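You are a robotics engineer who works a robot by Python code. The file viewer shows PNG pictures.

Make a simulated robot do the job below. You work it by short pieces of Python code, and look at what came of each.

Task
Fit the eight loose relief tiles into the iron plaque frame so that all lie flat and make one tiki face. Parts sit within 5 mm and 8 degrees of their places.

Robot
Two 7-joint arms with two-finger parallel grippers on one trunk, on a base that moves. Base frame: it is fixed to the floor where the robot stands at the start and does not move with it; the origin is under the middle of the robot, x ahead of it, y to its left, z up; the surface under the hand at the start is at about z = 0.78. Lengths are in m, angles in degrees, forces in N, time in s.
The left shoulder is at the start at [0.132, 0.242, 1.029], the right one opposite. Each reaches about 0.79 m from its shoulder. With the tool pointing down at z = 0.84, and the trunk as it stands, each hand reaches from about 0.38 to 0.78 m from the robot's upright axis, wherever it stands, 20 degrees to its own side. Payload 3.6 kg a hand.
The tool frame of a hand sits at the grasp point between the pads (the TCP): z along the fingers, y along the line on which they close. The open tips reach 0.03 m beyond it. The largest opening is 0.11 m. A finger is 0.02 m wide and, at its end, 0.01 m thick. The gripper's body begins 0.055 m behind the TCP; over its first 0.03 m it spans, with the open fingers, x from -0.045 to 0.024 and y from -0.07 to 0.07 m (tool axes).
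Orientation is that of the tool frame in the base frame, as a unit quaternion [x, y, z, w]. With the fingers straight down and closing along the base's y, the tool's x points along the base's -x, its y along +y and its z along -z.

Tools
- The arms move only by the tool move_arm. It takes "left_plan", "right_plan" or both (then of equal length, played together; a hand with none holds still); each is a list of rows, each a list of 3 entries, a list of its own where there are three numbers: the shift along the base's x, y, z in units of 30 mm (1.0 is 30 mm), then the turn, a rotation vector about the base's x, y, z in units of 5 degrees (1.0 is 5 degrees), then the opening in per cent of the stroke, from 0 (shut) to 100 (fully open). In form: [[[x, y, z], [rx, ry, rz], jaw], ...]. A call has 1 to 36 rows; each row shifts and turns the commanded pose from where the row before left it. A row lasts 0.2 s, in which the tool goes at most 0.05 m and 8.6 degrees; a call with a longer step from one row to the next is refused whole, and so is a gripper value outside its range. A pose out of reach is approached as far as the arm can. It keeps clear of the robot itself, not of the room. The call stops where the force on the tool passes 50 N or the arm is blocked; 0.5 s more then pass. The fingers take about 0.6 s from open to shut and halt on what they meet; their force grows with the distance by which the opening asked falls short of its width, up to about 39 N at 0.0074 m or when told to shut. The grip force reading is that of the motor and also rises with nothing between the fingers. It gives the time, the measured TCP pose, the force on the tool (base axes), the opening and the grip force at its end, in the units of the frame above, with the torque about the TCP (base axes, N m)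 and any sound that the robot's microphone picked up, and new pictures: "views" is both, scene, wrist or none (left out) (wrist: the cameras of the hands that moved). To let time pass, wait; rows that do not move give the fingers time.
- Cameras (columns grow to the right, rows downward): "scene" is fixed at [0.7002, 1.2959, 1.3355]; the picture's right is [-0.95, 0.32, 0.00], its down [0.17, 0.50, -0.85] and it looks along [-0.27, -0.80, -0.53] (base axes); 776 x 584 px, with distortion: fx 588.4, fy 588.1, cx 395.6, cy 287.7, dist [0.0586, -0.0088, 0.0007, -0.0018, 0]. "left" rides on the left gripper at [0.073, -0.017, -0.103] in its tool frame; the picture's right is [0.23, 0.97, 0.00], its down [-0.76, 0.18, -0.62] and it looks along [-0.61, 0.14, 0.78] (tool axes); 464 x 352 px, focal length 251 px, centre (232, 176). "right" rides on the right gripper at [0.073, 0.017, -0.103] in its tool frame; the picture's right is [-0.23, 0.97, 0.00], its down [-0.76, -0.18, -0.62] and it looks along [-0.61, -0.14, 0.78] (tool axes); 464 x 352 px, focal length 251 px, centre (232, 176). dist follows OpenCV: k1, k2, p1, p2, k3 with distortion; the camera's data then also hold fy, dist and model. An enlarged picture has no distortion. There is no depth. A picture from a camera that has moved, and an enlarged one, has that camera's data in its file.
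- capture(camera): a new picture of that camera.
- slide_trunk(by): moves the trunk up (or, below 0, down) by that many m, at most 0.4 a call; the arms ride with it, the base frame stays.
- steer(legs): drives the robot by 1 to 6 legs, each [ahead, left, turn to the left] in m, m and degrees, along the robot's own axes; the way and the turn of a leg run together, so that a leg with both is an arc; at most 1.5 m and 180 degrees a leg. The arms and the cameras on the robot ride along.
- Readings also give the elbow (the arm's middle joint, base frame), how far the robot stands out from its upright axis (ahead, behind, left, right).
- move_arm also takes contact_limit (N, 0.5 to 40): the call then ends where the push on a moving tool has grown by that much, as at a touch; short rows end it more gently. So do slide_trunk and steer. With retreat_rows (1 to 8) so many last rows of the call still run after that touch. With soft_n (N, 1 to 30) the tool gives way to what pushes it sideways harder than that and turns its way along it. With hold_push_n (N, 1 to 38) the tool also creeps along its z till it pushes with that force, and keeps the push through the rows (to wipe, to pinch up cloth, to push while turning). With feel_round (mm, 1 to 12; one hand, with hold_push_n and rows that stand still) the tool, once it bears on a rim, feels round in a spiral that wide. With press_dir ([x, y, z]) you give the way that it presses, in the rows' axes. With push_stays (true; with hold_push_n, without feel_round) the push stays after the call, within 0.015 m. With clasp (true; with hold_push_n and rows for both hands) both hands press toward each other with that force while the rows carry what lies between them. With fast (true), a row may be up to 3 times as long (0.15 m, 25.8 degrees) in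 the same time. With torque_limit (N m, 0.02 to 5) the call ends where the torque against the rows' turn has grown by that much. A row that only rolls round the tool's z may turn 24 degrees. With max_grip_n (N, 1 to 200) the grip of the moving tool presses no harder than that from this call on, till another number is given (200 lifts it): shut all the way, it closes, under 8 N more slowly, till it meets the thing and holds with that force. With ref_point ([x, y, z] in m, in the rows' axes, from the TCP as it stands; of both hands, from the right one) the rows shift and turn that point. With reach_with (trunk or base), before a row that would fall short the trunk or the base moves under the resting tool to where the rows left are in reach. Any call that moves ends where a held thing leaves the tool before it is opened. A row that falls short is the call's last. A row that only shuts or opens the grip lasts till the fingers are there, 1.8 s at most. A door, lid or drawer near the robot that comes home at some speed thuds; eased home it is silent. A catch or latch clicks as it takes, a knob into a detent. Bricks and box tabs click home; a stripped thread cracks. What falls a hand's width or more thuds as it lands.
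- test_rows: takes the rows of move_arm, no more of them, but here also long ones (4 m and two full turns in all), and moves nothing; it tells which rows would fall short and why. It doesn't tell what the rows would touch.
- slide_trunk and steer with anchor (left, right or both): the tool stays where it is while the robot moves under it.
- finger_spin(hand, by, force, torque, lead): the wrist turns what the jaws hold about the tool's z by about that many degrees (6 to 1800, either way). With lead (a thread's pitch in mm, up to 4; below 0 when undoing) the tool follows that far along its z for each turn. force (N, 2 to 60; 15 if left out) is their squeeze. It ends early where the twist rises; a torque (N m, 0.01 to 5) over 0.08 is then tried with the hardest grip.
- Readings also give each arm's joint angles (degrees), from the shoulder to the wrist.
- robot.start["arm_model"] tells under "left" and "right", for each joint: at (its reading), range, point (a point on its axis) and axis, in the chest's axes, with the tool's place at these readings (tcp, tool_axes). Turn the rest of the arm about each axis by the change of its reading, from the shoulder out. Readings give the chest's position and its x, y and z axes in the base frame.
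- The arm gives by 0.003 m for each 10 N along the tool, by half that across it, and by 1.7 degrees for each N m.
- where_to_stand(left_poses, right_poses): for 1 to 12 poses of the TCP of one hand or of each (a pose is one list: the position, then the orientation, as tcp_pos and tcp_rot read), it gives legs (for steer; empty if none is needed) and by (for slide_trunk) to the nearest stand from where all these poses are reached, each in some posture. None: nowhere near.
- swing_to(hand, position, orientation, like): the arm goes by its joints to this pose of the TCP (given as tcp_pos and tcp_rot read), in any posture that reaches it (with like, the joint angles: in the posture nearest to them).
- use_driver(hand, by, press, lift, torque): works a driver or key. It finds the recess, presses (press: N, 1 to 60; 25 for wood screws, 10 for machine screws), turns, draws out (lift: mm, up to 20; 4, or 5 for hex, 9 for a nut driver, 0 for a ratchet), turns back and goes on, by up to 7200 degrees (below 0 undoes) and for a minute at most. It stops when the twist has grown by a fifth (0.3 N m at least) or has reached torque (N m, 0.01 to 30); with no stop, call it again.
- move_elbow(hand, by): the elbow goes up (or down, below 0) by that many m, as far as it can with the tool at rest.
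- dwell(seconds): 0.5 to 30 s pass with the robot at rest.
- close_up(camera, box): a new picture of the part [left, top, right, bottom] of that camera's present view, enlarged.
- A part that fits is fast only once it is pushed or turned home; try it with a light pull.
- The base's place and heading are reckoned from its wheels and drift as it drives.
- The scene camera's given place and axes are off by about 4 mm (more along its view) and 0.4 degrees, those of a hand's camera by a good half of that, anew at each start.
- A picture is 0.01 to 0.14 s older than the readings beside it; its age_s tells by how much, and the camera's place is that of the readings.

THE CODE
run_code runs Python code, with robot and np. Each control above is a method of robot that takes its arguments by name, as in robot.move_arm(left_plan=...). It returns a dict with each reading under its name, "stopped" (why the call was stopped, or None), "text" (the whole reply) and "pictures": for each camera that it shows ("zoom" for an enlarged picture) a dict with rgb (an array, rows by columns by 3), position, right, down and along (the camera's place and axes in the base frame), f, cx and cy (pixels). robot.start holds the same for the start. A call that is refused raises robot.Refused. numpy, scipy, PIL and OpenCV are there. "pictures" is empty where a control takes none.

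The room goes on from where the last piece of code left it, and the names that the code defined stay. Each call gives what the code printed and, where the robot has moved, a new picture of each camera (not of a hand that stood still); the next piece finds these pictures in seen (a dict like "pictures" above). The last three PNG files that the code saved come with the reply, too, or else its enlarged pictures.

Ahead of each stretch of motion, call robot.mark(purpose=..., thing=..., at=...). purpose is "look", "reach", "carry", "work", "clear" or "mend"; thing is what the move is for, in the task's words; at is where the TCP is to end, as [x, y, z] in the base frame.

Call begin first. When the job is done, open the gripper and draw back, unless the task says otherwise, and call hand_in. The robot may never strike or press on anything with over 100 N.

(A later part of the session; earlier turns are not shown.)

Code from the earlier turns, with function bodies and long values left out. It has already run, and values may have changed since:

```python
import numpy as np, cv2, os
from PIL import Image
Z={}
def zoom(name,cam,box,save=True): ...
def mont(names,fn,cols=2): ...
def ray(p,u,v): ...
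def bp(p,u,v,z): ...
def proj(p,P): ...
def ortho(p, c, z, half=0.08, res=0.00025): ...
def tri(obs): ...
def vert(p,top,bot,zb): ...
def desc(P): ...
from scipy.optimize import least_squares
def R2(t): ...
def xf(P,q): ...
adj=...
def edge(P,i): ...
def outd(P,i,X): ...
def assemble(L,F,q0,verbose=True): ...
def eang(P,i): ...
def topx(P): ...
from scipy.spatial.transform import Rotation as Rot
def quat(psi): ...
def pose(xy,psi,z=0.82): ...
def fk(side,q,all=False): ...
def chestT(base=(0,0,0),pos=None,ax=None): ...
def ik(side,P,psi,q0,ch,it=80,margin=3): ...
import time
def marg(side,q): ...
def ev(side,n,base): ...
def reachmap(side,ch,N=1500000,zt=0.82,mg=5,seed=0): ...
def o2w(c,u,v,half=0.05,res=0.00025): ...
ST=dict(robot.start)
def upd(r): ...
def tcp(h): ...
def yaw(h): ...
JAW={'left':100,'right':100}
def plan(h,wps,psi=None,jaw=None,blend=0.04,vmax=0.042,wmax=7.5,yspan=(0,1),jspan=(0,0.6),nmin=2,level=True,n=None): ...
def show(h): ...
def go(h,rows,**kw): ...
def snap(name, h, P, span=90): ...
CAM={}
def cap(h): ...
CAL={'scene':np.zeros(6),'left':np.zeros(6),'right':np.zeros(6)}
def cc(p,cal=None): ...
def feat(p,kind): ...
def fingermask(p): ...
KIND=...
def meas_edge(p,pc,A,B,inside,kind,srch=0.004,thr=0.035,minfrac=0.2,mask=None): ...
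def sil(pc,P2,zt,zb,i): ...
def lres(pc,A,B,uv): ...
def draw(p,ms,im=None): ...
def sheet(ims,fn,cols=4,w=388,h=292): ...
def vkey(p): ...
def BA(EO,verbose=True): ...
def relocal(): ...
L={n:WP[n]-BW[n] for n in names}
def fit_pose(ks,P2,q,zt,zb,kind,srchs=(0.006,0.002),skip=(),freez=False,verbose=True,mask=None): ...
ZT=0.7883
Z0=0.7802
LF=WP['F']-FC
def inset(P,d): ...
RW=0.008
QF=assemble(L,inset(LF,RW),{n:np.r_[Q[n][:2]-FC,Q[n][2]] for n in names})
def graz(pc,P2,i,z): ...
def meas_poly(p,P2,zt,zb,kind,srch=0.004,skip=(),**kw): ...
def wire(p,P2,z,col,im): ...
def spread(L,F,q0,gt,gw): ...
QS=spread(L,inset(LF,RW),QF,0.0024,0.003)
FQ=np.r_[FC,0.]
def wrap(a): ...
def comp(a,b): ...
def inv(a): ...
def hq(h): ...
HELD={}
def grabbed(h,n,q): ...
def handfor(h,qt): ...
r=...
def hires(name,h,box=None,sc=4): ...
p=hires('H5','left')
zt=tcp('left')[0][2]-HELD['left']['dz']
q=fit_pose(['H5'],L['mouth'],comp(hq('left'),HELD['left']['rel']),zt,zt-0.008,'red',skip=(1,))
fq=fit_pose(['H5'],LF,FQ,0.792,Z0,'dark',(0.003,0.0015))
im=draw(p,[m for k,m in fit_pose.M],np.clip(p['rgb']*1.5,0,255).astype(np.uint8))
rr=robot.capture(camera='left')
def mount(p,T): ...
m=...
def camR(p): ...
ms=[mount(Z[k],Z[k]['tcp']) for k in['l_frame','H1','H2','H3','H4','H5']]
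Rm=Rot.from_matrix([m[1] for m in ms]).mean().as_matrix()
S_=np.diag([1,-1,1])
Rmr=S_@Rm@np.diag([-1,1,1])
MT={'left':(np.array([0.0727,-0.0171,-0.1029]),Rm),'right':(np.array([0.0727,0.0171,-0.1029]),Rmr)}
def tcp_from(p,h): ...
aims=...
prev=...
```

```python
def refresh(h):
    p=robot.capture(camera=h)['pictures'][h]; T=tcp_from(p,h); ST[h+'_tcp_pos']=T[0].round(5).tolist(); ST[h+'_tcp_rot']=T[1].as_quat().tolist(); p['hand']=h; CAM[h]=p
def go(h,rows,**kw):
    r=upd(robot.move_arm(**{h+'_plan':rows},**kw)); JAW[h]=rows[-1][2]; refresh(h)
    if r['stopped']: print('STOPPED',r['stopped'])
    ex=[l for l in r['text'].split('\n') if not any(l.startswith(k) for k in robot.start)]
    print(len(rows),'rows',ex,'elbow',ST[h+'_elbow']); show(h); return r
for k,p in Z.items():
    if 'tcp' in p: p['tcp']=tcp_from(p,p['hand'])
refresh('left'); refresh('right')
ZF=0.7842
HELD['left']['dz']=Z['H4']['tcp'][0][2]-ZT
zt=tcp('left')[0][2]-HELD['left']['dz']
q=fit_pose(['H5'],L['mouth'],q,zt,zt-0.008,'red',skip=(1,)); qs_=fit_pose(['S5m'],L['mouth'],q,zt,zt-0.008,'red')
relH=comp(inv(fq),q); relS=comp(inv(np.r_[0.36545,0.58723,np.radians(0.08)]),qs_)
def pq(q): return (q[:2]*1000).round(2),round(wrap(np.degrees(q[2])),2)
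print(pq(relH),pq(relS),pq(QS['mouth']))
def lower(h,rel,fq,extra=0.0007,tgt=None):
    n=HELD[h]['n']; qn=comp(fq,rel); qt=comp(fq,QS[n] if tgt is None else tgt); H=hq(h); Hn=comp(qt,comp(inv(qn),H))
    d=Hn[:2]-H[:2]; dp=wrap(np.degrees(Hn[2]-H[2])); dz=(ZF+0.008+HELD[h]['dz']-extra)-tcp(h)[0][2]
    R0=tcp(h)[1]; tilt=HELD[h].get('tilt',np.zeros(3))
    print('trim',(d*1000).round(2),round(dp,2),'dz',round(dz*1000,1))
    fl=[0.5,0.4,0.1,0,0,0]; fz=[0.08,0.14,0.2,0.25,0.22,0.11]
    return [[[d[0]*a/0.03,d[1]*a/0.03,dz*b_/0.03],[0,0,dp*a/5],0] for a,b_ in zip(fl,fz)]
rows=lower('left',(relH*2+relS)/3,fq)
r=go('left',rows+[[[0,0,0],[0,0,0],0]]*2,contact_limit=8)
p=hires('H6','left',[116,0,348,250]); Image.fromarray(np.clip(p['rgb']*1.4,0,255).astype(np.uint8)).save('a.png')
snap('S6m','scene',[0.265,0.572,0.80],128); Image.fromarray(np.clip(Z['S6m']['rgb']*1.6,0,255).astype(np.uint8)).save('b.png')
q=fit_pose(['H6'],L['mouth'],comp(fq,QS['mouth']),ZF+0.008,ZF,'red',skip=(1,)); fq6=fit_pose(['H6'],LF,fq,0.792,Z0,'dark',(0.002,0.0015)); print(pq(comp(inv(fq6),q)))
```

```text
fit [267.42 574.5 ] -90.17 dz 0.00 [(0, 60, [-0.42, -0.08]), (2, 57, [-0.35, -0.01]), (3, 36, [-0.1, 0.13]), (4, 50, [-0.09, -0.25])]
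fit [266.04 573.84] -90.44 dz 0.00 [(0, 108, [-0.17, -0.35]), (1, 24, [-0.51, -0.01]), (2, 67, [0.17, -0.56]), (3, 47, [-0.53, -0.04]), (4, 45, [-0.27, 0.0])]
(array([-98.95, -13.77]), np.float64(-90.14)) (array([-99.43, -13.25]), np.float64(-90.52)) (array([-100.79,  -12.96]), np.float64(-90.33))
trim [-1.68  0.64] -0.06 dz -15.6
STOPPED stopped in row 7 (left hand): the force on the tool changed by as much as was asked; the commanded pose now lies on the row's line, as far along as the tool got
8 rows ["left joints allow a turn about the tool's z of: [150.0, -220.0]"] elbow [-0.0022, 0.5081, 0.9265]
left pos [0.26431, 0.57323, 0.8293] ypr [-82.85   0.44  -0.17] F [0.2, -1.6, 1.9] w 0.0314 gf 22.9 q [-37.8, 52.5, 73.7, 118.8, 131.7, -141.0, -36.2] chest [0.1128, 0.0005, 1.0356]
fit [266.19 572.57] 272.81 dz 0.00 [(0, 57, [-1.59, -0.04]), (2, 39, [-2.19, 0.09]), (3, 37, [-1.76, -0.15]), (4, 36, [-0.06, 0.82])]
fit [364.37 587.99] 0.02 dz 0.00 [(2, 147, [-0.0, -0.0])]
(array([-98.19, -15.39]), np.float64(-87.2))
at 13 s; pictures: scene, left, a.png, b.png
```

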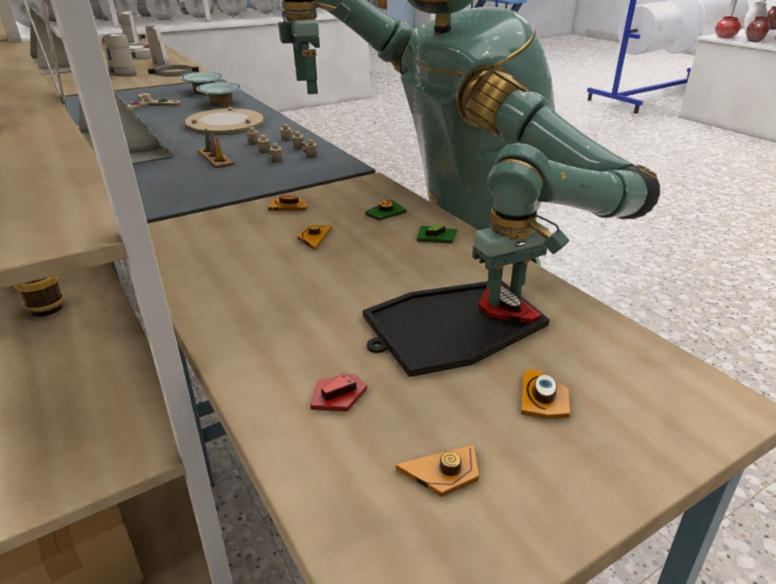

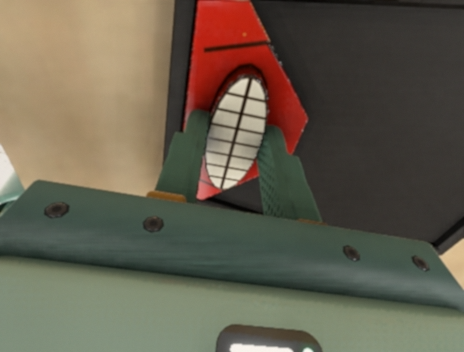

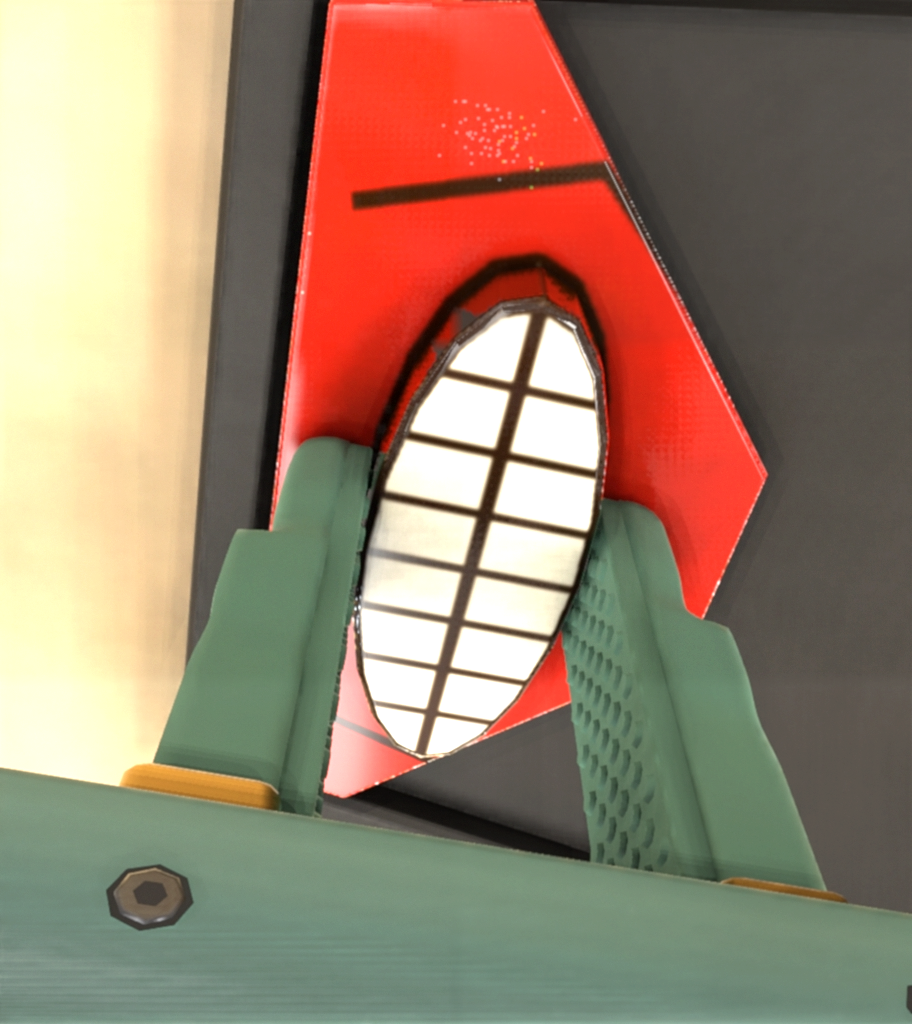

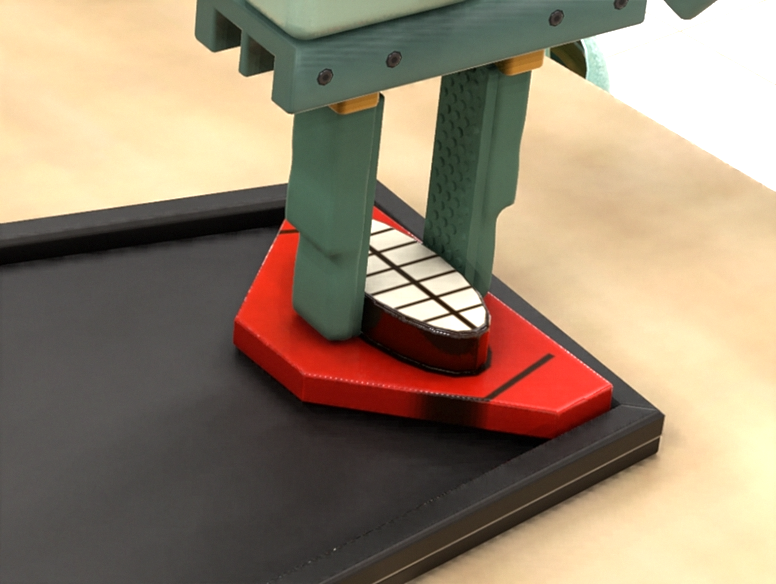

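```python
print(r['text'][:400])
a=zoom('t1','left',[225,0,302,58],False); b_=zoom('t2','left',[170,0,247,58],False); c_=zoom('t3','left',[190,172,267,230],False); d_=zoom('t4','left',[387,0,464,58],False)
ims=[]
for k in['t2','t1','t3','t4']:
    Z[k]['hand']='left'; im=(255*(Z[k]['rgb']/255.)**0.55).astype(np.uint8); im=np.ascontiguousarray(im)
    for w_,col in[(0.008,(0,255,0)),(0.010,(0,255,255))]: wire(Z[k],xf(inset(LF,w_),fq),ZF,col,im)
    ims.append(np.hstack([(255*(Z[k]['rgb']/255.)**0.55).astype(np.uint8),im]))
Image.fromarray(np.vstack([np.hstack(ims[:2]),np.hstack(ims[2:])])).save('a.png')
snap('t5','scene',[0.245,0.625,0.79],60)
Image.fromarray((255*(Z['t5']['rgb']/255.)**0.6).astype(np.uint8)).save('b.png')
Wf=xf(LF,fq)
for i,uv in[(3,(1420,4)),(3,(1800,19)),(1,(905,766)),(1,(1045,815)),(0,(1420,913)),(0,(1700,926)),(5,(1710,922)),(5,(1800,840))]:
    P=bp(cc(Z['H5']),*uv,ZF)[:2]; print(i,P.round(4),[round(-outd(Wf,j,P)*1000,1) for j in range(6)])
```

```text
clock: 13.4
left_tcp_pos: [0.2652, 0.5733, 0.8285]
left_tcp_rot: [0.662, 0.75, 0.004, -0.005]
left_ft_force: [0.2, -1.6, 1.9]
left_wrist_torque: [-0.06, -0.05, 0.0]
left_grip_width: 0.0314
left_grip_force: 22.9
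left_joint angles: [-37.8, 52.5, 73.7, 118.8, 131.7, -141.0, -36.2]
left_elbow: [-0.0022, 0.5081, 0.9265]
right_tcp_pos: [0.4659, 0.0103, 1.0643]
right_tcp_rot: [0.0, 1.0, 0.0, -0.001]
righ
3 [0.3045 0.6537] [np.float64(183.4), np.float64(155.9), np.float64(88.3), np.float64(13.4), np.float64(40.5), np.float64(172.4)]
3 [0.3517 0.6693] [np.float64(185.0), np.float64(174.5), np.float64(137.0), np.float64(13.1), np.float64(23.0), np.float64(123.7)]
1 [0.2857 0.5071] [np.float64(48.1), np.float64(8.4), np.float64(51.7), np.float64(147.0), np.float64(187.7), np.float64(208.5)]
1 [0.3192 0.5041] [np.float64(35.7), np.float64(7.6), np.float64(84.5), np.float64(160.2), np.float64(189.4), np.float64(175.7)]
0 [0.4166 0.5049] [np.float64(9.1), np.float64(14.9), np.float64(181.3), np.float64(189.5), np.float64(184.4), np.float64(78.8)]
0 [0.4832 0.5242] [np.float64(8.7), np.float64(38.6), np.float64(249.7), np.float64(191.7), np.float64(162.4), np.float64(10.5)]
5 [0.4842 0.5262] [np.float64(10.3), np.float64(40.6), np.float64(251.0), np.float64(190.1), np.float64(160.4), np.float64(9.2)]
5 [0.4806 0.5549] [np.float64(38.9), np.float64(69.0), np.float64(250.9), np.float64(161.7), np.float64(131.9), np.float64(9.4)]
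at 13 s; pictures: a.png, b.png
```

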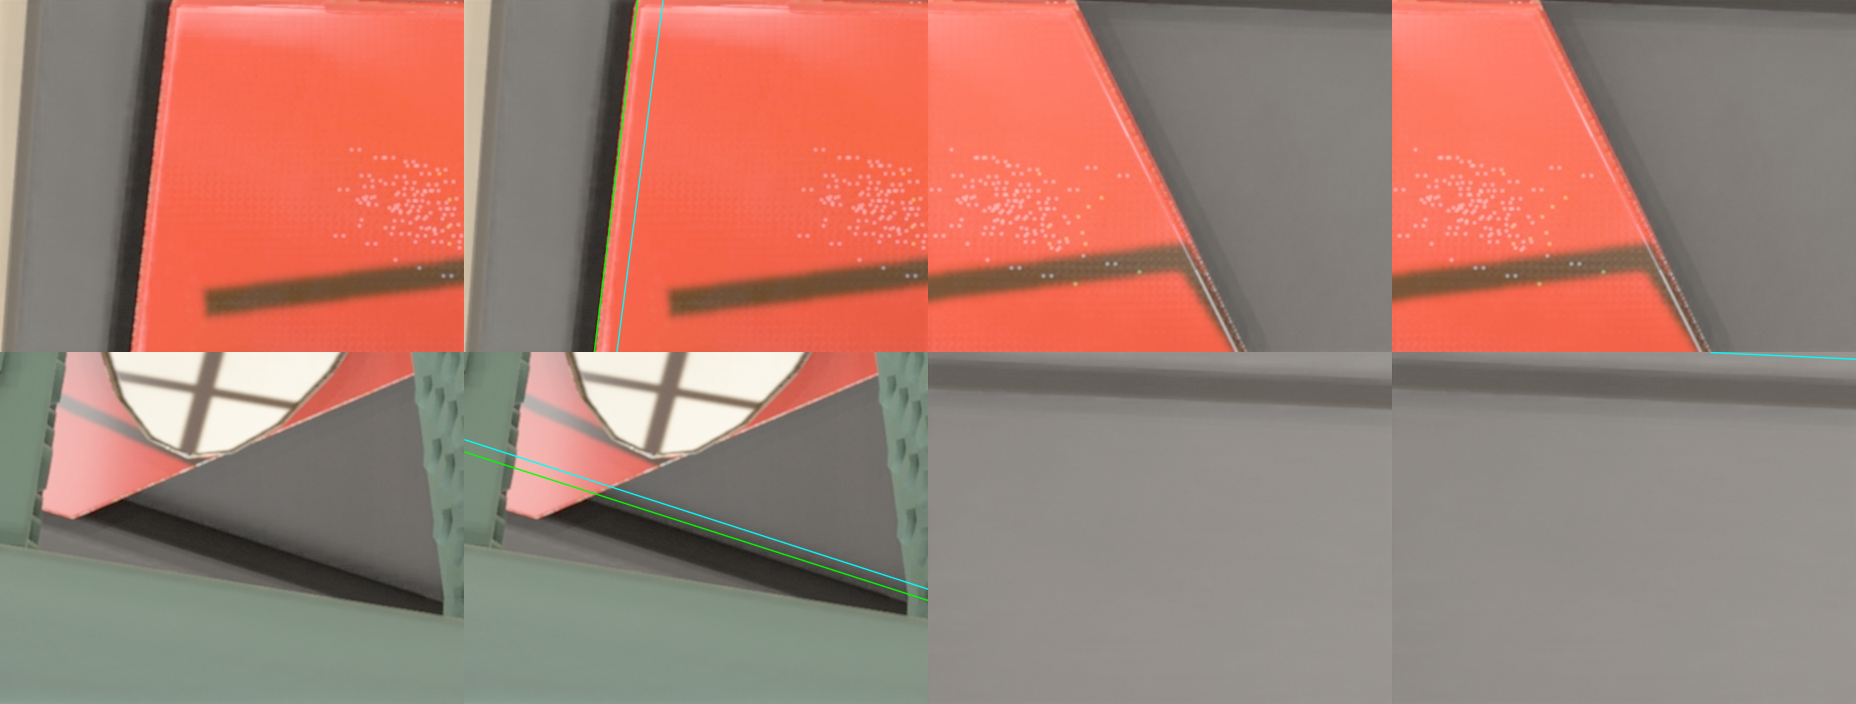

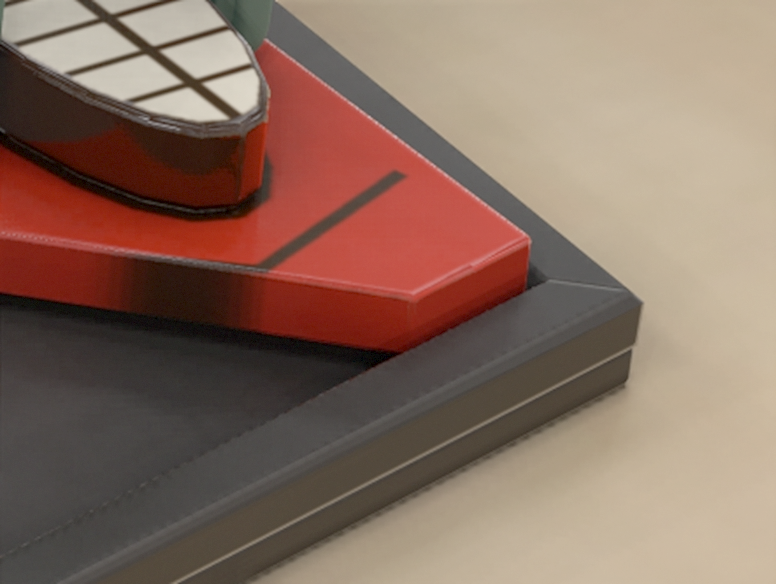

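```python
p=cc(Z['t5'])
print('seam',vert(p,(632,346),(627,383),Z0),'top',vert(p,(641,302),(627,383),Z0),'tile',vert(p,(413,298),(409,364),0.79))
Ws=xf(LF,np.r_[0.36545,0.58723,np.radians(0.08)])
print(bp(p,627,383,Z0).round(4),Ws[3].round(4))
for z in[0.792,0.793]:
  for uv in[(548,281),(400,353),(100,508)]:
    P=bp(p,*uv,z)[:2]; print(z,[round(-outd(Ws,j,P)*1000,1) for j in(2,3)])
def P3(P2,x,dz): return Rot.from_rotvec([x[4],x[5],0]).apply(np.c_[P2@R2(x[2]).T,np.full(len(P2),dz)])+[x[0],x[1],x[3]]
def fit6(ks,n,q,zt,skip={},srchs=(0.004,0.0015)):
    x=np.r_[q,zt,0,0]; P2=L[n]
    for sr in srchs:
        M=[]
        for k in ks:
            pc=cc(Z[k]); T=P3(P2,x,0);B=P3(P2,x,-0.008)
            for i in range(len(P2)):
                if i in skip.get(k,()): continue
                g=graz(pc,T[:,:2],i,x[3]); side=g>=7
                if 7<=g<14: continue
                E=B if side else T; m=meas_edge(Z[k],pc,E[i],E[(i+1)%len(E)],E.mean(0),KIND[n],sr)
                if m: M.append((k,pc,i,side,m[0]))
        def res(x):
            T=P3(P2,x,0);B=P3(P2,x,-0.008);o=[]
            for k,pc,i,side,uv in M:
                E=B if side else T; o.append(lres(pc,E[i],E[(i+1)%len(E)],uv)*((E[i]-pc['position'])@pc['along'])/pc['f']*1000)
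            return np.r_[np.concatenate(o),x[4:]*3]
        s=least_squares(res,x,loss='cauchy',f_scale=0.5,x_scale=[1e-3,1e-3,.02,1e-3,.02,.02]); x=s.x
    print('fit6',pq(x[:3]),'ztop %.2f'%(x[3]*1000),'tilt',np.degrees(x[4:]).round(2),[(m[0],m[2],s.fun[2*j:2*j+2].round(2).tolist()) for j,m in enumerate(M)])
    return x
x=fit6(['H6','S6m'],'mouth',np.r_[0.2645,0.574,np.radians(-90.3)],0.7977,{'H6':(1,),'S6m':(1,)})
B=P3(L['mouth'],x,-0.008); print(B[:,2].round(4))
Fi=inset(Ws,0.010)
for i,j in[(0,2),(1,3),(5,1)]: print(i,j,(-outd(Fi,j,np.array(edge(B[:,:2],i)))*1000).round(2))
x5=fit6(['H5','S5m'],'mouth',np.r_[0.2665,0.574,np.radians(-90.3)],0.8071,{'H5':(1,)})
```

```text
seam (np.float64(0.0056), np.float64(1.14)) top (np.float64(0.0123), np.float64(0.51)) tile (np.float64(0.0097), np.float64(5.7))
[0.2168 0.6391 0.7802] [0.2163 0.6382]
0.792 [np.float64(7.6), np.float64(9.7)]
0.792 [np.float64(33.6), np.float64(10.1)]
0.792 [np.float64(85.2), np.float64(9.6)]
0.793 [np.float64(8.6), np.float64(8.8)]
0.793 [np.float64(34.6), np.float64(9.2)]
0.793 [np.float64(86.0), np.float64(8.7)]
fit6 (array([264.98, 574.72]), np.float64(-88.93)) ztop 796.27 tilt [0.65 1.09] [('H6', 0, [-1.39, -0.3]), ('H6', 2, [-0.75, 0.26]), ('H6', 3, [-0.77, 0.02]), ('H6', 4, [-0.19, -0.09]), ('S6m', 0, [0.04, 0.07]), ('S6m', 2, [0.05, 0.05]), ('S6m', 3, [-0.21, -0.17]), ('S6m', 4, [-0.02, 1.17])]
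[0.788  0.7896 0.7893 0.7878 0.7874 0.7876]
0 2 [ 2.47 -0.27]
1 3 [1.85 1.2 ]
5 1 [2.83 2.43]
fit6 (array([267.04, 575.06]), np.float64(-90.44)) ztop 808.12 tilt [-0.3   0.52] [('H5', 0, [0.08, 0.17]), ('H5', 2, [0.16, 0.15]), ('H5', 3, [-0.09, 0.08]), ('H5', 4, [-0.06, -0.14]), ('S5m', 0, [0.11, -0.34]), ('S5m', 1, [-0.58, 0.01]), ('S5m', 2, [0.1, -0.15]), ('S5m', 3, [-0.14, 0.29]), ('S5m', 4, [-0.04, 0.24])]
at 13 s; pictures: none, as the robot has not moved
```

```python
RW=0.010; ZF=0.7852; ZR=0.7922
LFI=inset(LF,RW)
QF=assemble(L,LFI,QF,False)
FQ=np.r_[0.36545,0.58723,np.radians(0.08)]
PLACED={}
NOISE=np.r_[[.001]*3,[.0015]*3]
def joint(ks,held=None,srchs=(0.003,0.0015,0.001),skip={},verbose=True,floor=True,noise=None,tiltsd=1.0,zsd=0.0015,sd0=0.001):
    """held=(name,x6). Everything is expressed in the scene camera's (fixed) world."""
    hk=[k for k in ks if Z[k].get('hand','scene')!='scene']; pn=list(PLACED)
    x0=np.r_[np.zeros(6*len(hk)),FQ,np.concatenate([PLACED[n] for n in pn]) if pn else [],held[1] if held else []]
    sd=np.r_[np.tile(NOISE if noise is None else noise,len(hk)),[.0005,.0005,.004],[sd0,sd0,.02]*len(pn),[.01,.01,.2,zsd,np.radians(tiltsd),np.radians(tiltsd)] if held else []]
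    def un(x):
        pcs={}
        for k in ks:
            h=Z[k].get('hand','scene'); pc=cc(Z[k],{h:CAL[h]+(x[6*hk.index(k):6*hk.index(k)+6] if k in hk else 0)}); pcs[k]=pc
        i=6*len(hk); fq=x[i:i+3]; i+=3; W=xf(LF,fq); Wi=xf(LFI,fq); z=lambda P,h:np.c_[P,np.full(len(P),h)]
        O={'F':(z(W,ZR),z(W,Z0)),'I':(z(Wi,ZF),z(Wi,ZF))}; ps={'F':fq}
        for n in pn: W=xf(L[n],x[i:i+3]); O[n]=(z(W,ZF+0.008),z(W,ZF)); ps[n]=x[i:i+3]; i+=3
        if held: O[held[0]]=(P3(L[held[0]],x[i:],0),P3(L[held[0]],x[i:],-0.008)); ps[held[0]]=x[i:]
        return pcs,O,ps
    x=x0.copy()
    for sr in srchs:
        pcs,O,ps=un(x); M=[]
        for k in ks:
            pc=pcs[k]; sh=Z[k]['rgb'].shape[:2]
            def hull(n,grow=9):
                m=np.zeros(sh,np.uint8); P=np.vstack(O[n])
                if ((P-pc['position'])@pc['along']).min()>0.02: cv2.fillConvexPoly(m,cv2.convexHull(proj(pc,P).round().astype(np.int32)),1)
                return cv2.dilate(m,np.ones((grow,grow),np.uint8))
            hm=hull(held[0],13) if held else np.zeros(sh,np.uint8)
            allm=hm.copy()
            for n in pn: allm|=hull(n,5)
            for n,(T,B) in O.items():
                if n=='I' and not floor: continue
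                for i in range(len(T)):
                    if (k,n,i) in skip or (k,n) in skip: continue
                    g=graz(pc,T[:,:2],i,T[0,2]); side=g>0; kind=KIND.get(n,'dark'); mask=hm; j=(i+1)%len(T)
                    if n=='I':
                        if g>-18: continue
                        side=False; mask=allm
                    elif n=='F': mask=allm
                    else:
                        if 2<g<14: continue
                        side=g>=14
                        if held and n==held[0]: mask=None
                        else:
                            nb=[(b,jj) for a,ii,b,jj in adj if (a,ii)==(n,i)]+[(a,ii) for a,ii,b,jj in adj if (b,jj)==(n,i)]
                            cov=any(b=='F' or b in pn for b,_ in nb)
                            if side and cov: continue
                    E=B if side else T; ins=E.mean(0) if n!='I' else E[i]+E[j]-E.mean(0)
                    m=meas_edge(Z[k],pc,E[i],E[j],ins,kind,sr,mask=mask,thr=0.02 if n=='I' else 0.035)
                    if m: M.append((k,n,i,side,m[0],m[1]))
        def res(x):
            pcs,O,ps=un(x); o=[]
            for k,n,i,side,uv,c in M:
                E=O[n][1 if side else 0]; pc=pcs[k]; a,b_=E[i],E[(i+1)%len(E)]
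                o.append(lres(pc,a,b_,uv)*(((a+b_)/2-pc['position'])@pc['along'])/pc['f']*1000*min(1,np.sqrt(c/40))*(0.5 if n=='I' else 1))
            return np.r_[np.concatenate(o)/0.2,(x-x0)/sd]
        s=least_squares(res,x,loss='soft_l1' if sr>0.002 else 'cauchy',f_scale=2,x_scale=np.minimum(sd,0.01),max_nfev=30); x=s.x
    pcs,O,ps=un(x); joint.M=M; joint.pcs=pcs; joint.O=O; joint.x=x
    if verbose:
        for j,k in enumerate(hk): print(k,'cam shift (world)',((pcs[k]['position']-cc(Z[k])['position'])*1000).round(2),np.degrees(x[6*j+3:6*j+6]).round(2))
        for k in ks: print(k,' '.join('%s%d:%.1f,%.1f'%(m[1],m[2],*(s.fun[2*j:2*j+2]*0.2)) for j,m in enumerate(M) if m[0]==k))
        print('frame',pq(ps['F']))
        for n in ps:
            if n!='F':
                rel=comp(inv(ps['F']),ps[n][:3]); d=rel-QF[n]
                print(n,'off nominal',(d[:2]*1000).round(2),round(wrap(np.degrees(d[2])),2),*(['ztop %.1f'%(ps[n][3]*1000),'tilt',np.degrees(ps[n][4:]).round(2)] if len(ps[n])>3 else []))
    return ps
def gapsof(ps,n=None):
    W={m:xf(L[m],q[:3]) for m,q in ps.items() if m!='F'}; Fi=xf(LFI,ps['F']); o=[]
    for a,i,b,j in adj:
        if a in W and (b=='F' or b in W) and (n is None or n in(a,b)):
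            e=np.array(edge(W[a],i)); o.append('%s%d-%s:%s'%(a,i,b,((-outd(Fi,j,e) if b=='F' else outd(W[b],j,e))*1000).round(1)))
    print('gaps',' '.join(o))
def overlay(k,gam=0.7):
    im=np.ascontiguousarray((255*(Z[k]['rgb']/255.)**gam).astype(np.uint8))
    return draw(Z[k],[(m[2],m[3],m[4],m[5]) for m in joint.M if m[0]==k],im)
t0=time.time()
ps=joint(['H5','S5m','S5'],('mouth',np.r_[0.2665,0.574,np.radians(-90.3),0.8075,0,0]),skip={('H5','mouth',1)}); gapsof(ps); print(time.time()-t0)
hires('H6','left'); zoom('S6','scene',[350,245,570,410],False)
ps=joint(['H6','S6m','S6'],('mouth',np.r_[0.265,0.5745,np.radians(-90.),0.7965,0,0]),skip={('H6','mouth',1)},tiltsd=2); gapsof(ps)
Image.fromarray(overlay('H6')).save('a.png'); Image.fromarray(np.hstack([overlay('S6m'),overlay('S6')])).save('b.png')
```

```text
H5 cam shift (world) [-0.77 -0.26  0.52] [-0.04  0.01 -0.05]
H5 F1:0.1,0.1 F2:0.0,0.1 I0:-0.2,-0.1 I1:0.0,0.0 I5:0.1,0.1 mouth0:-0.4,-0.1 mouth2:-0.1,0.2 mouth3:-0.2,0.1 mouth4:-0.2,-0.0
S5m F1:-0.2,-0.1 F2:-0.0,-0.0 F3:-0.1,-0.2 I1:0.1,0.2 mouth0:0.1,-0.1 mouth1:-0.4,0.0 mouth2:0.3,-0.2 mouth3:-0.2,0.2 mouth4:-0.1,0.5
S5 F0:-0.2,-0.2 F1:-0.3,-0.1 F2:-0.1,-0.0 F3:0.1,0.0 F4:-0.1,-0.2 F5:0.2,-0.2 I0:0.0,-0.0 I1:0.1,0.1 mouth0:0.0,-0.2 mouth1:-0.7,0.0 mouth2:-0.0,-0.4 mouth3:-0.4,0.3 mouth4:-0.2,-1.0
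frame (array([365.58, 587.38]), np.float64(0.02))
mouth off nominal [ 0.78 -0.07] 0.2 ztop 807.8 tilt [-0.54  0.59]
gaps mouth0-F:[3.  2.5] mouth1-F:[2.6 2.4] mouth5-F:[2.3 2.2]
2.931387424468994
H6 cam shift (world) [ 0.62 -0.88 -2.91] [ 0.   -0.01  0.02]
H6 F2:-0.0,0.0 I1:0.1,0.1 mouth0:-0.1,-0.0 mouth2:0.0,0.1 mouth3:-0.3,0.0 mouth4:0.1,-0.4
S6m F1:-0.1,-0.0 F2:-0.1,0.0 F3:-0.1,-0.2 I1:0.1,0.2 mouth0:0.0,-0.1 mouth1:-0.1,0.3 mouth2:-0.1,0.0 mouth3:0.1,0.1 mouth4:0.1,0.6
S6 F0:-0.2,-0.2 F1:-0.2,-0.1 F2:-0.1,-0.0 F3:0.1,0.0 F4:-0.1,-0.2 F5:0.1,-0.2 I0:-0.0,-0.0 I1:0.0,0.1 mouth0:0.2,-0.7 mouth1:-0.0,0.3 mouth2:-0.2,-0.1 mouth3:-0.1,0.0 mouth4:-0.1,-0.0
frame (array([365.49, 587.36]), np.float64(0.02))
mouth off nominal [-0.97 -0.21] 0.36 ztop 795.8 tilt [1.44 1.57]
gaps mouth0-F:[1.4 0.6] mouth1-F:[2.3 2. ] mouth5-F:[2.  1.9]
at 13 s; pictures: a.png, b.png
```

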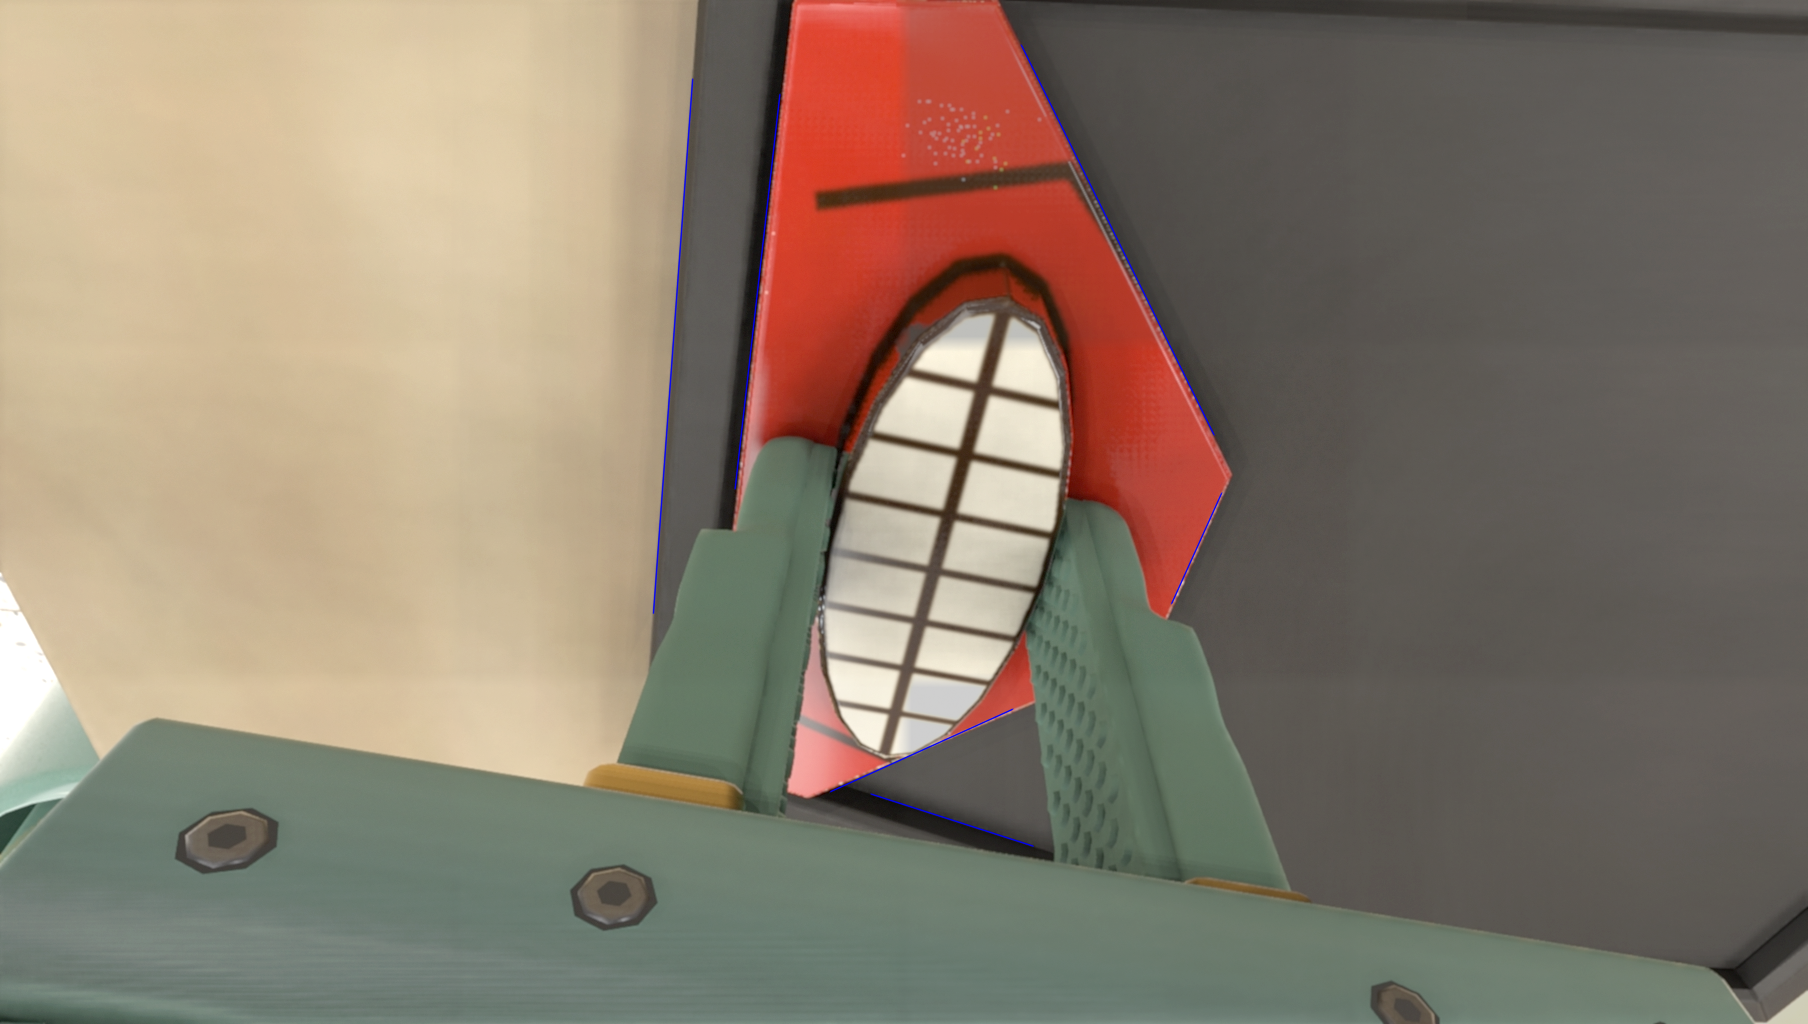

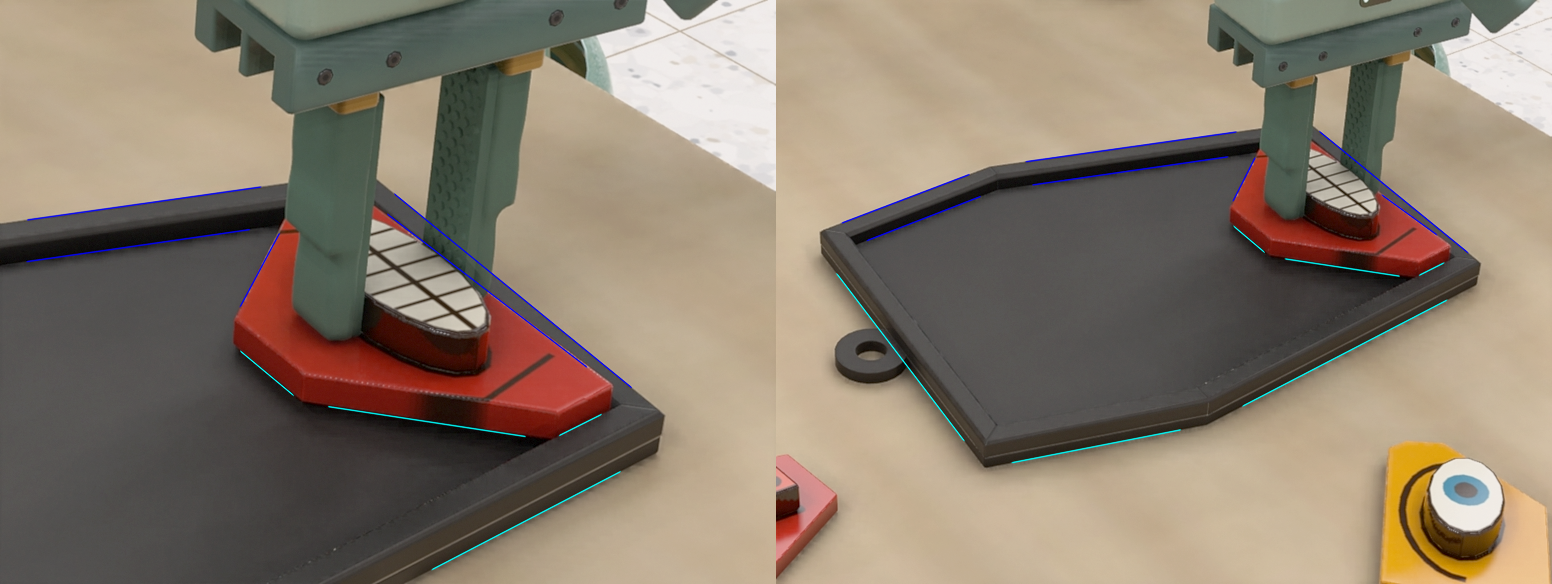

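```python
robot.mark(purpose='carry',thing='mouth tile',at=[0.2657,0.5742,0.8238])
rows=[[[1.3/30,0.3/30,0],[0,0,-0.06],0],[[0,0,-1.7/30],[0,0,0],0],[[0,0,-1.6/30],[0,0,0],0],[[0,0,0],[0,0,0],0],[[0,0,0],[0,0,0],0]]
r=go('left',rows,contact_limit=10); print(r['left_wrist_torque'])
hires('H7','left'); zoom('S7','scene',[350,245,570,410],False); snap('S7m','scene',[0.265,0.572,0.80],128)
ps=joint(['H7','S7m','S7'],('mouth',np.r_[0.266,0.5745,np.radians(-90.2),0.7932,0,0]),skip={('H7','mouth',1),('S7m','mouth',1),('S7','mouth',1)},tiltsd=2); gapsof(ps)
Image.fromarray(overlay('H7')).save('a.png'); Image.fromarray(overlay('S7m')).save('b.png')
```

```text
5 rows ['left_mean force: [-0.31, -0.81, 6.71]', 'right_mean force: [0.16, 0.2, -0.07]', "left joints allow a turn about the tool's z of: [150.0, -220.0]"] elbow [-0.0014, 0.5059, 0.9281]
left pos [0.26582, 0.57394, 0.82882] ypr [-82.88   0.3   -0.33] F [-0.3, -0.8, 5.7] w 0.0314 gf 23.0 q [-37.8, 52.9, 73.4, 118.4, 131.7, -140.8, -36.3] chest [0.1125, 0.0001, 1.0357]
[-0.12, 0.08, -0.01]
H7 cam shift (world) [ 0.48 -0.29 -1.28] [-0.03  0.04  0.04]
H7 F2:0.1,0.1 I1:0.1,0.1 I5:0.2,0.2 mouth0:-0.3,-0.3 mouth2:-0.1,0.1 mouth3:-0.4,-0.0 mouth4:0.0,-0.3
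S7m F1:-0.1,-0.0 F2:-0.1,-0.0 F3:-0.1,-0.2 I1:0.1,0.2 mouth0:0.3,0.1 mouth2:0.0,0.1 mouth3:0.0,-0.0 mouth4:-0.1,0.7
S7 F0:-0.2,-0.2 F1:-0.2,-0.1 F2:-0.1,-0.0 F3:0.1,0.0 F4:-0.1,-0.2 F5:0.1,-0.2 I0:-0.0,-0.0 I1:0.0,0.1 mouth0:-0.2,-0.4 mouth2:-0.1,-0.1 mouth3:-0.1,-0.1 mouth4:-0.3,0.1
frame (array([365.53, 587.36]), np.float64(0.02))
mouth off nominal [0.67 0.81] 0.49 ztop 796.4 tilt [0.94 1.69]
gaps mouth0-F:[3.2 2.2] mouth1-F:[1.8 1.5] mouth5-F:[3.1 3. ]
at 15 s; pictures: scene, a.png, b.png
```

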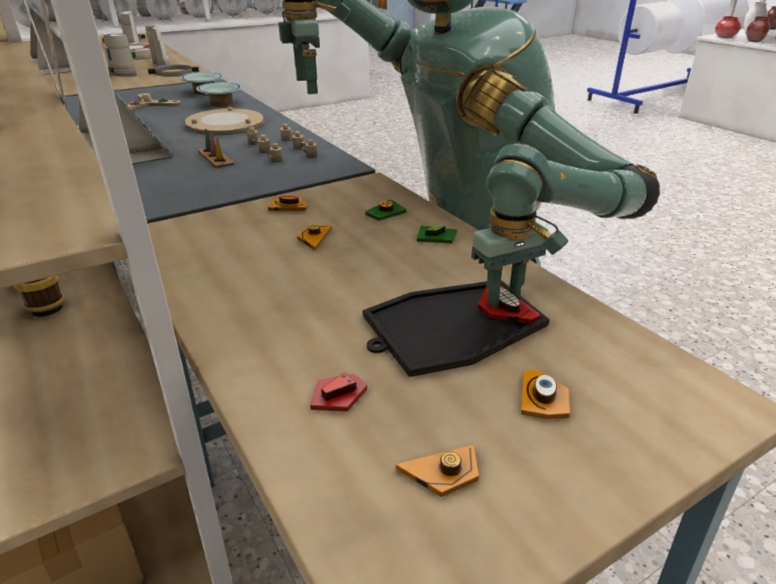

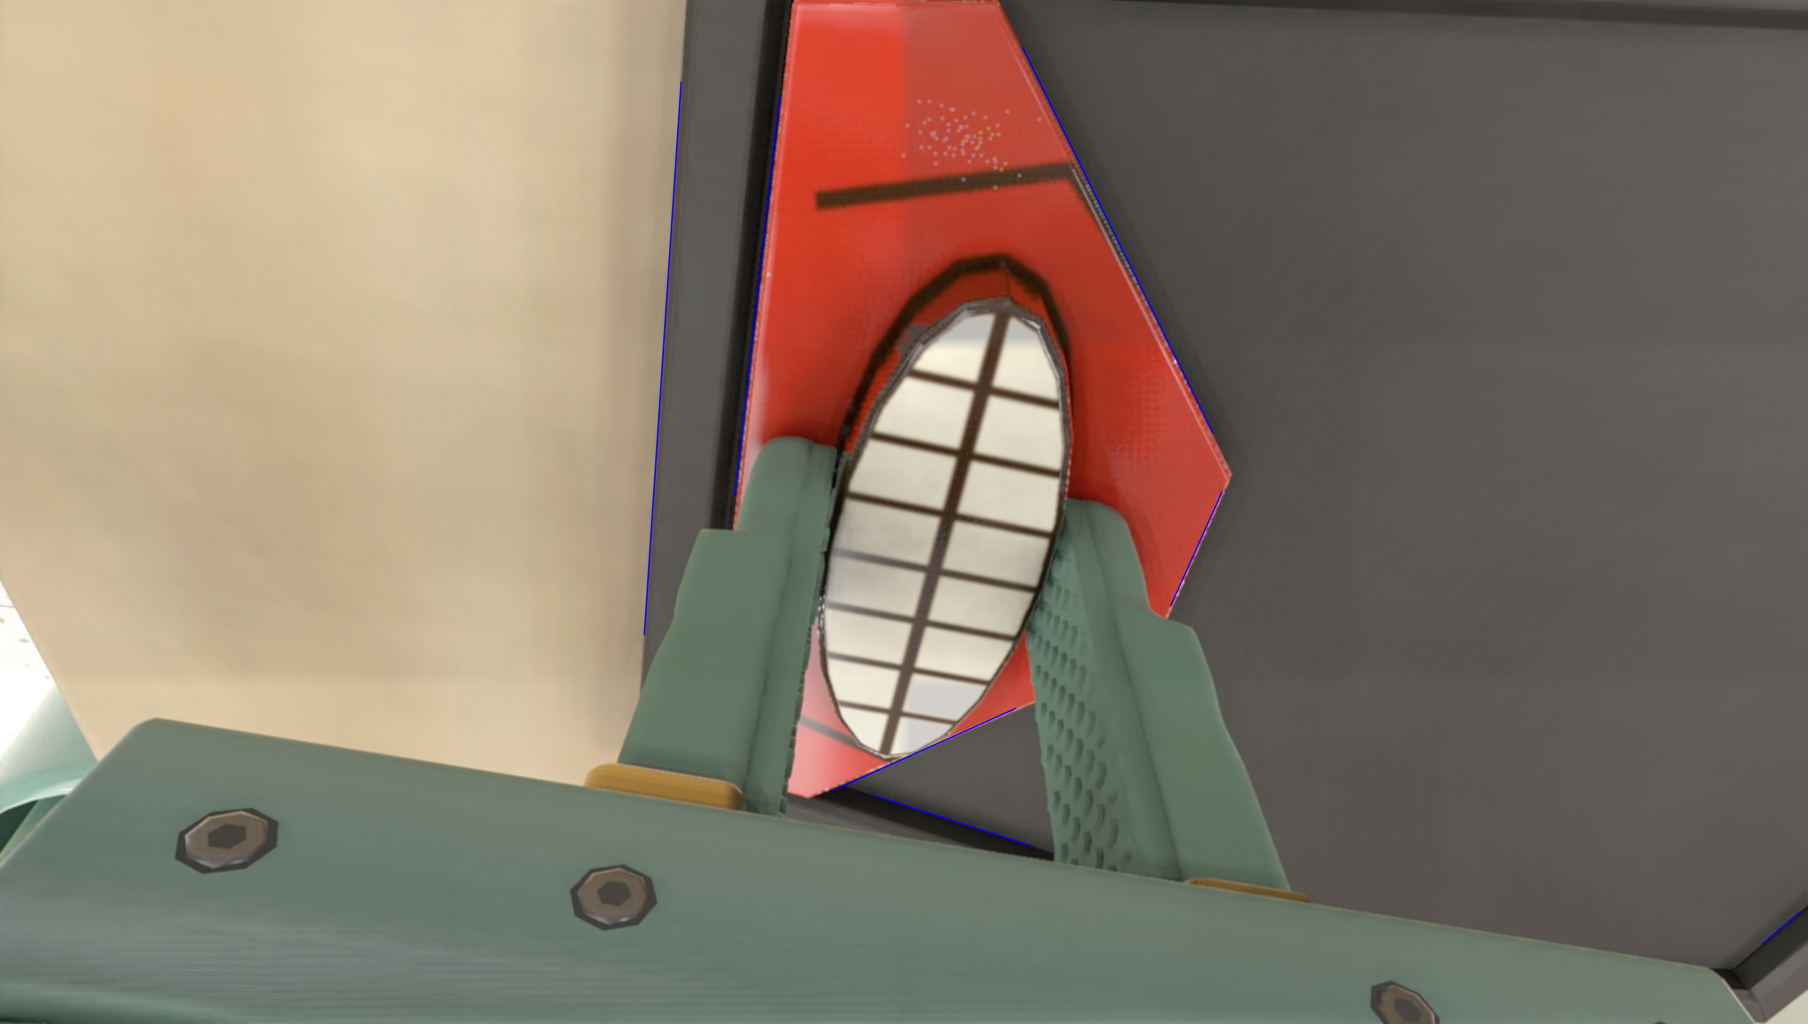

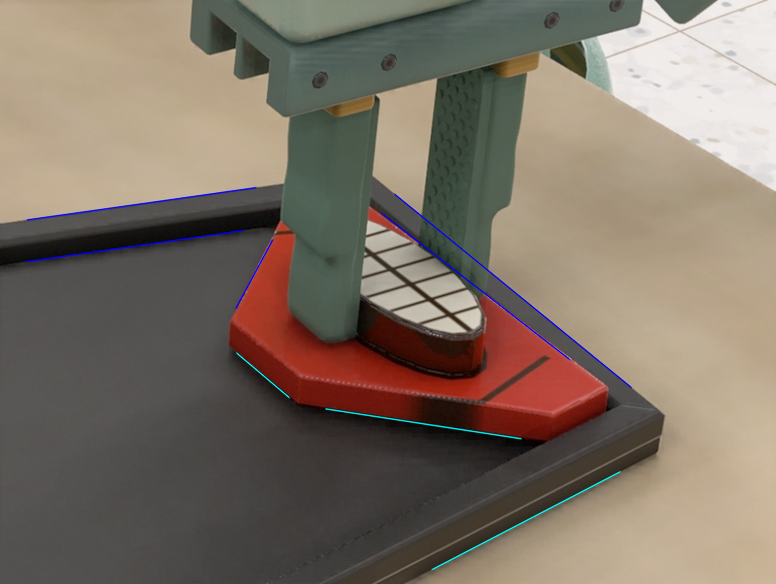

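```python
def gam(im,g=0.55): return (255*(im/255.)**g).astype(np.uint8)
snap('t1','scene',[0.235,0.628,0.79],50);snap('t2','scene',[0.30,0.585,0.79],50);snap('t3','scene',[0.255,0.515,0.79],50);snap('t4','scene',[0.483,0.524,0.79],50)
Image.fromarray(gam(np.vstack([np.hstack([Z['t1']['rgb'],Z['t2']['rgb']]),np.hstack([Z['t3']['rgb'],Z['t4']['rgb']])]))).save('a.png')
zoom('t5','left',[414,212,464,250],False);zoom('t6','left',[165,0,215,38],False);zoom('t7','left',[235,0,285,38],False);zoom('t8','left',[195,185,245,223],False)
Image.fromarray(cv2.resize(gam(np.vstack([np.hstack([Z['t5']['rgb'],Z['t6']['rgb']]),np.hstack([Z['t7']['rgb'],Z['t8']['rgb']])])),None,fx=1.6,fy=1.6)).save('b.png')
```

```text
at 15 s; pictures: a.png, b.png
```

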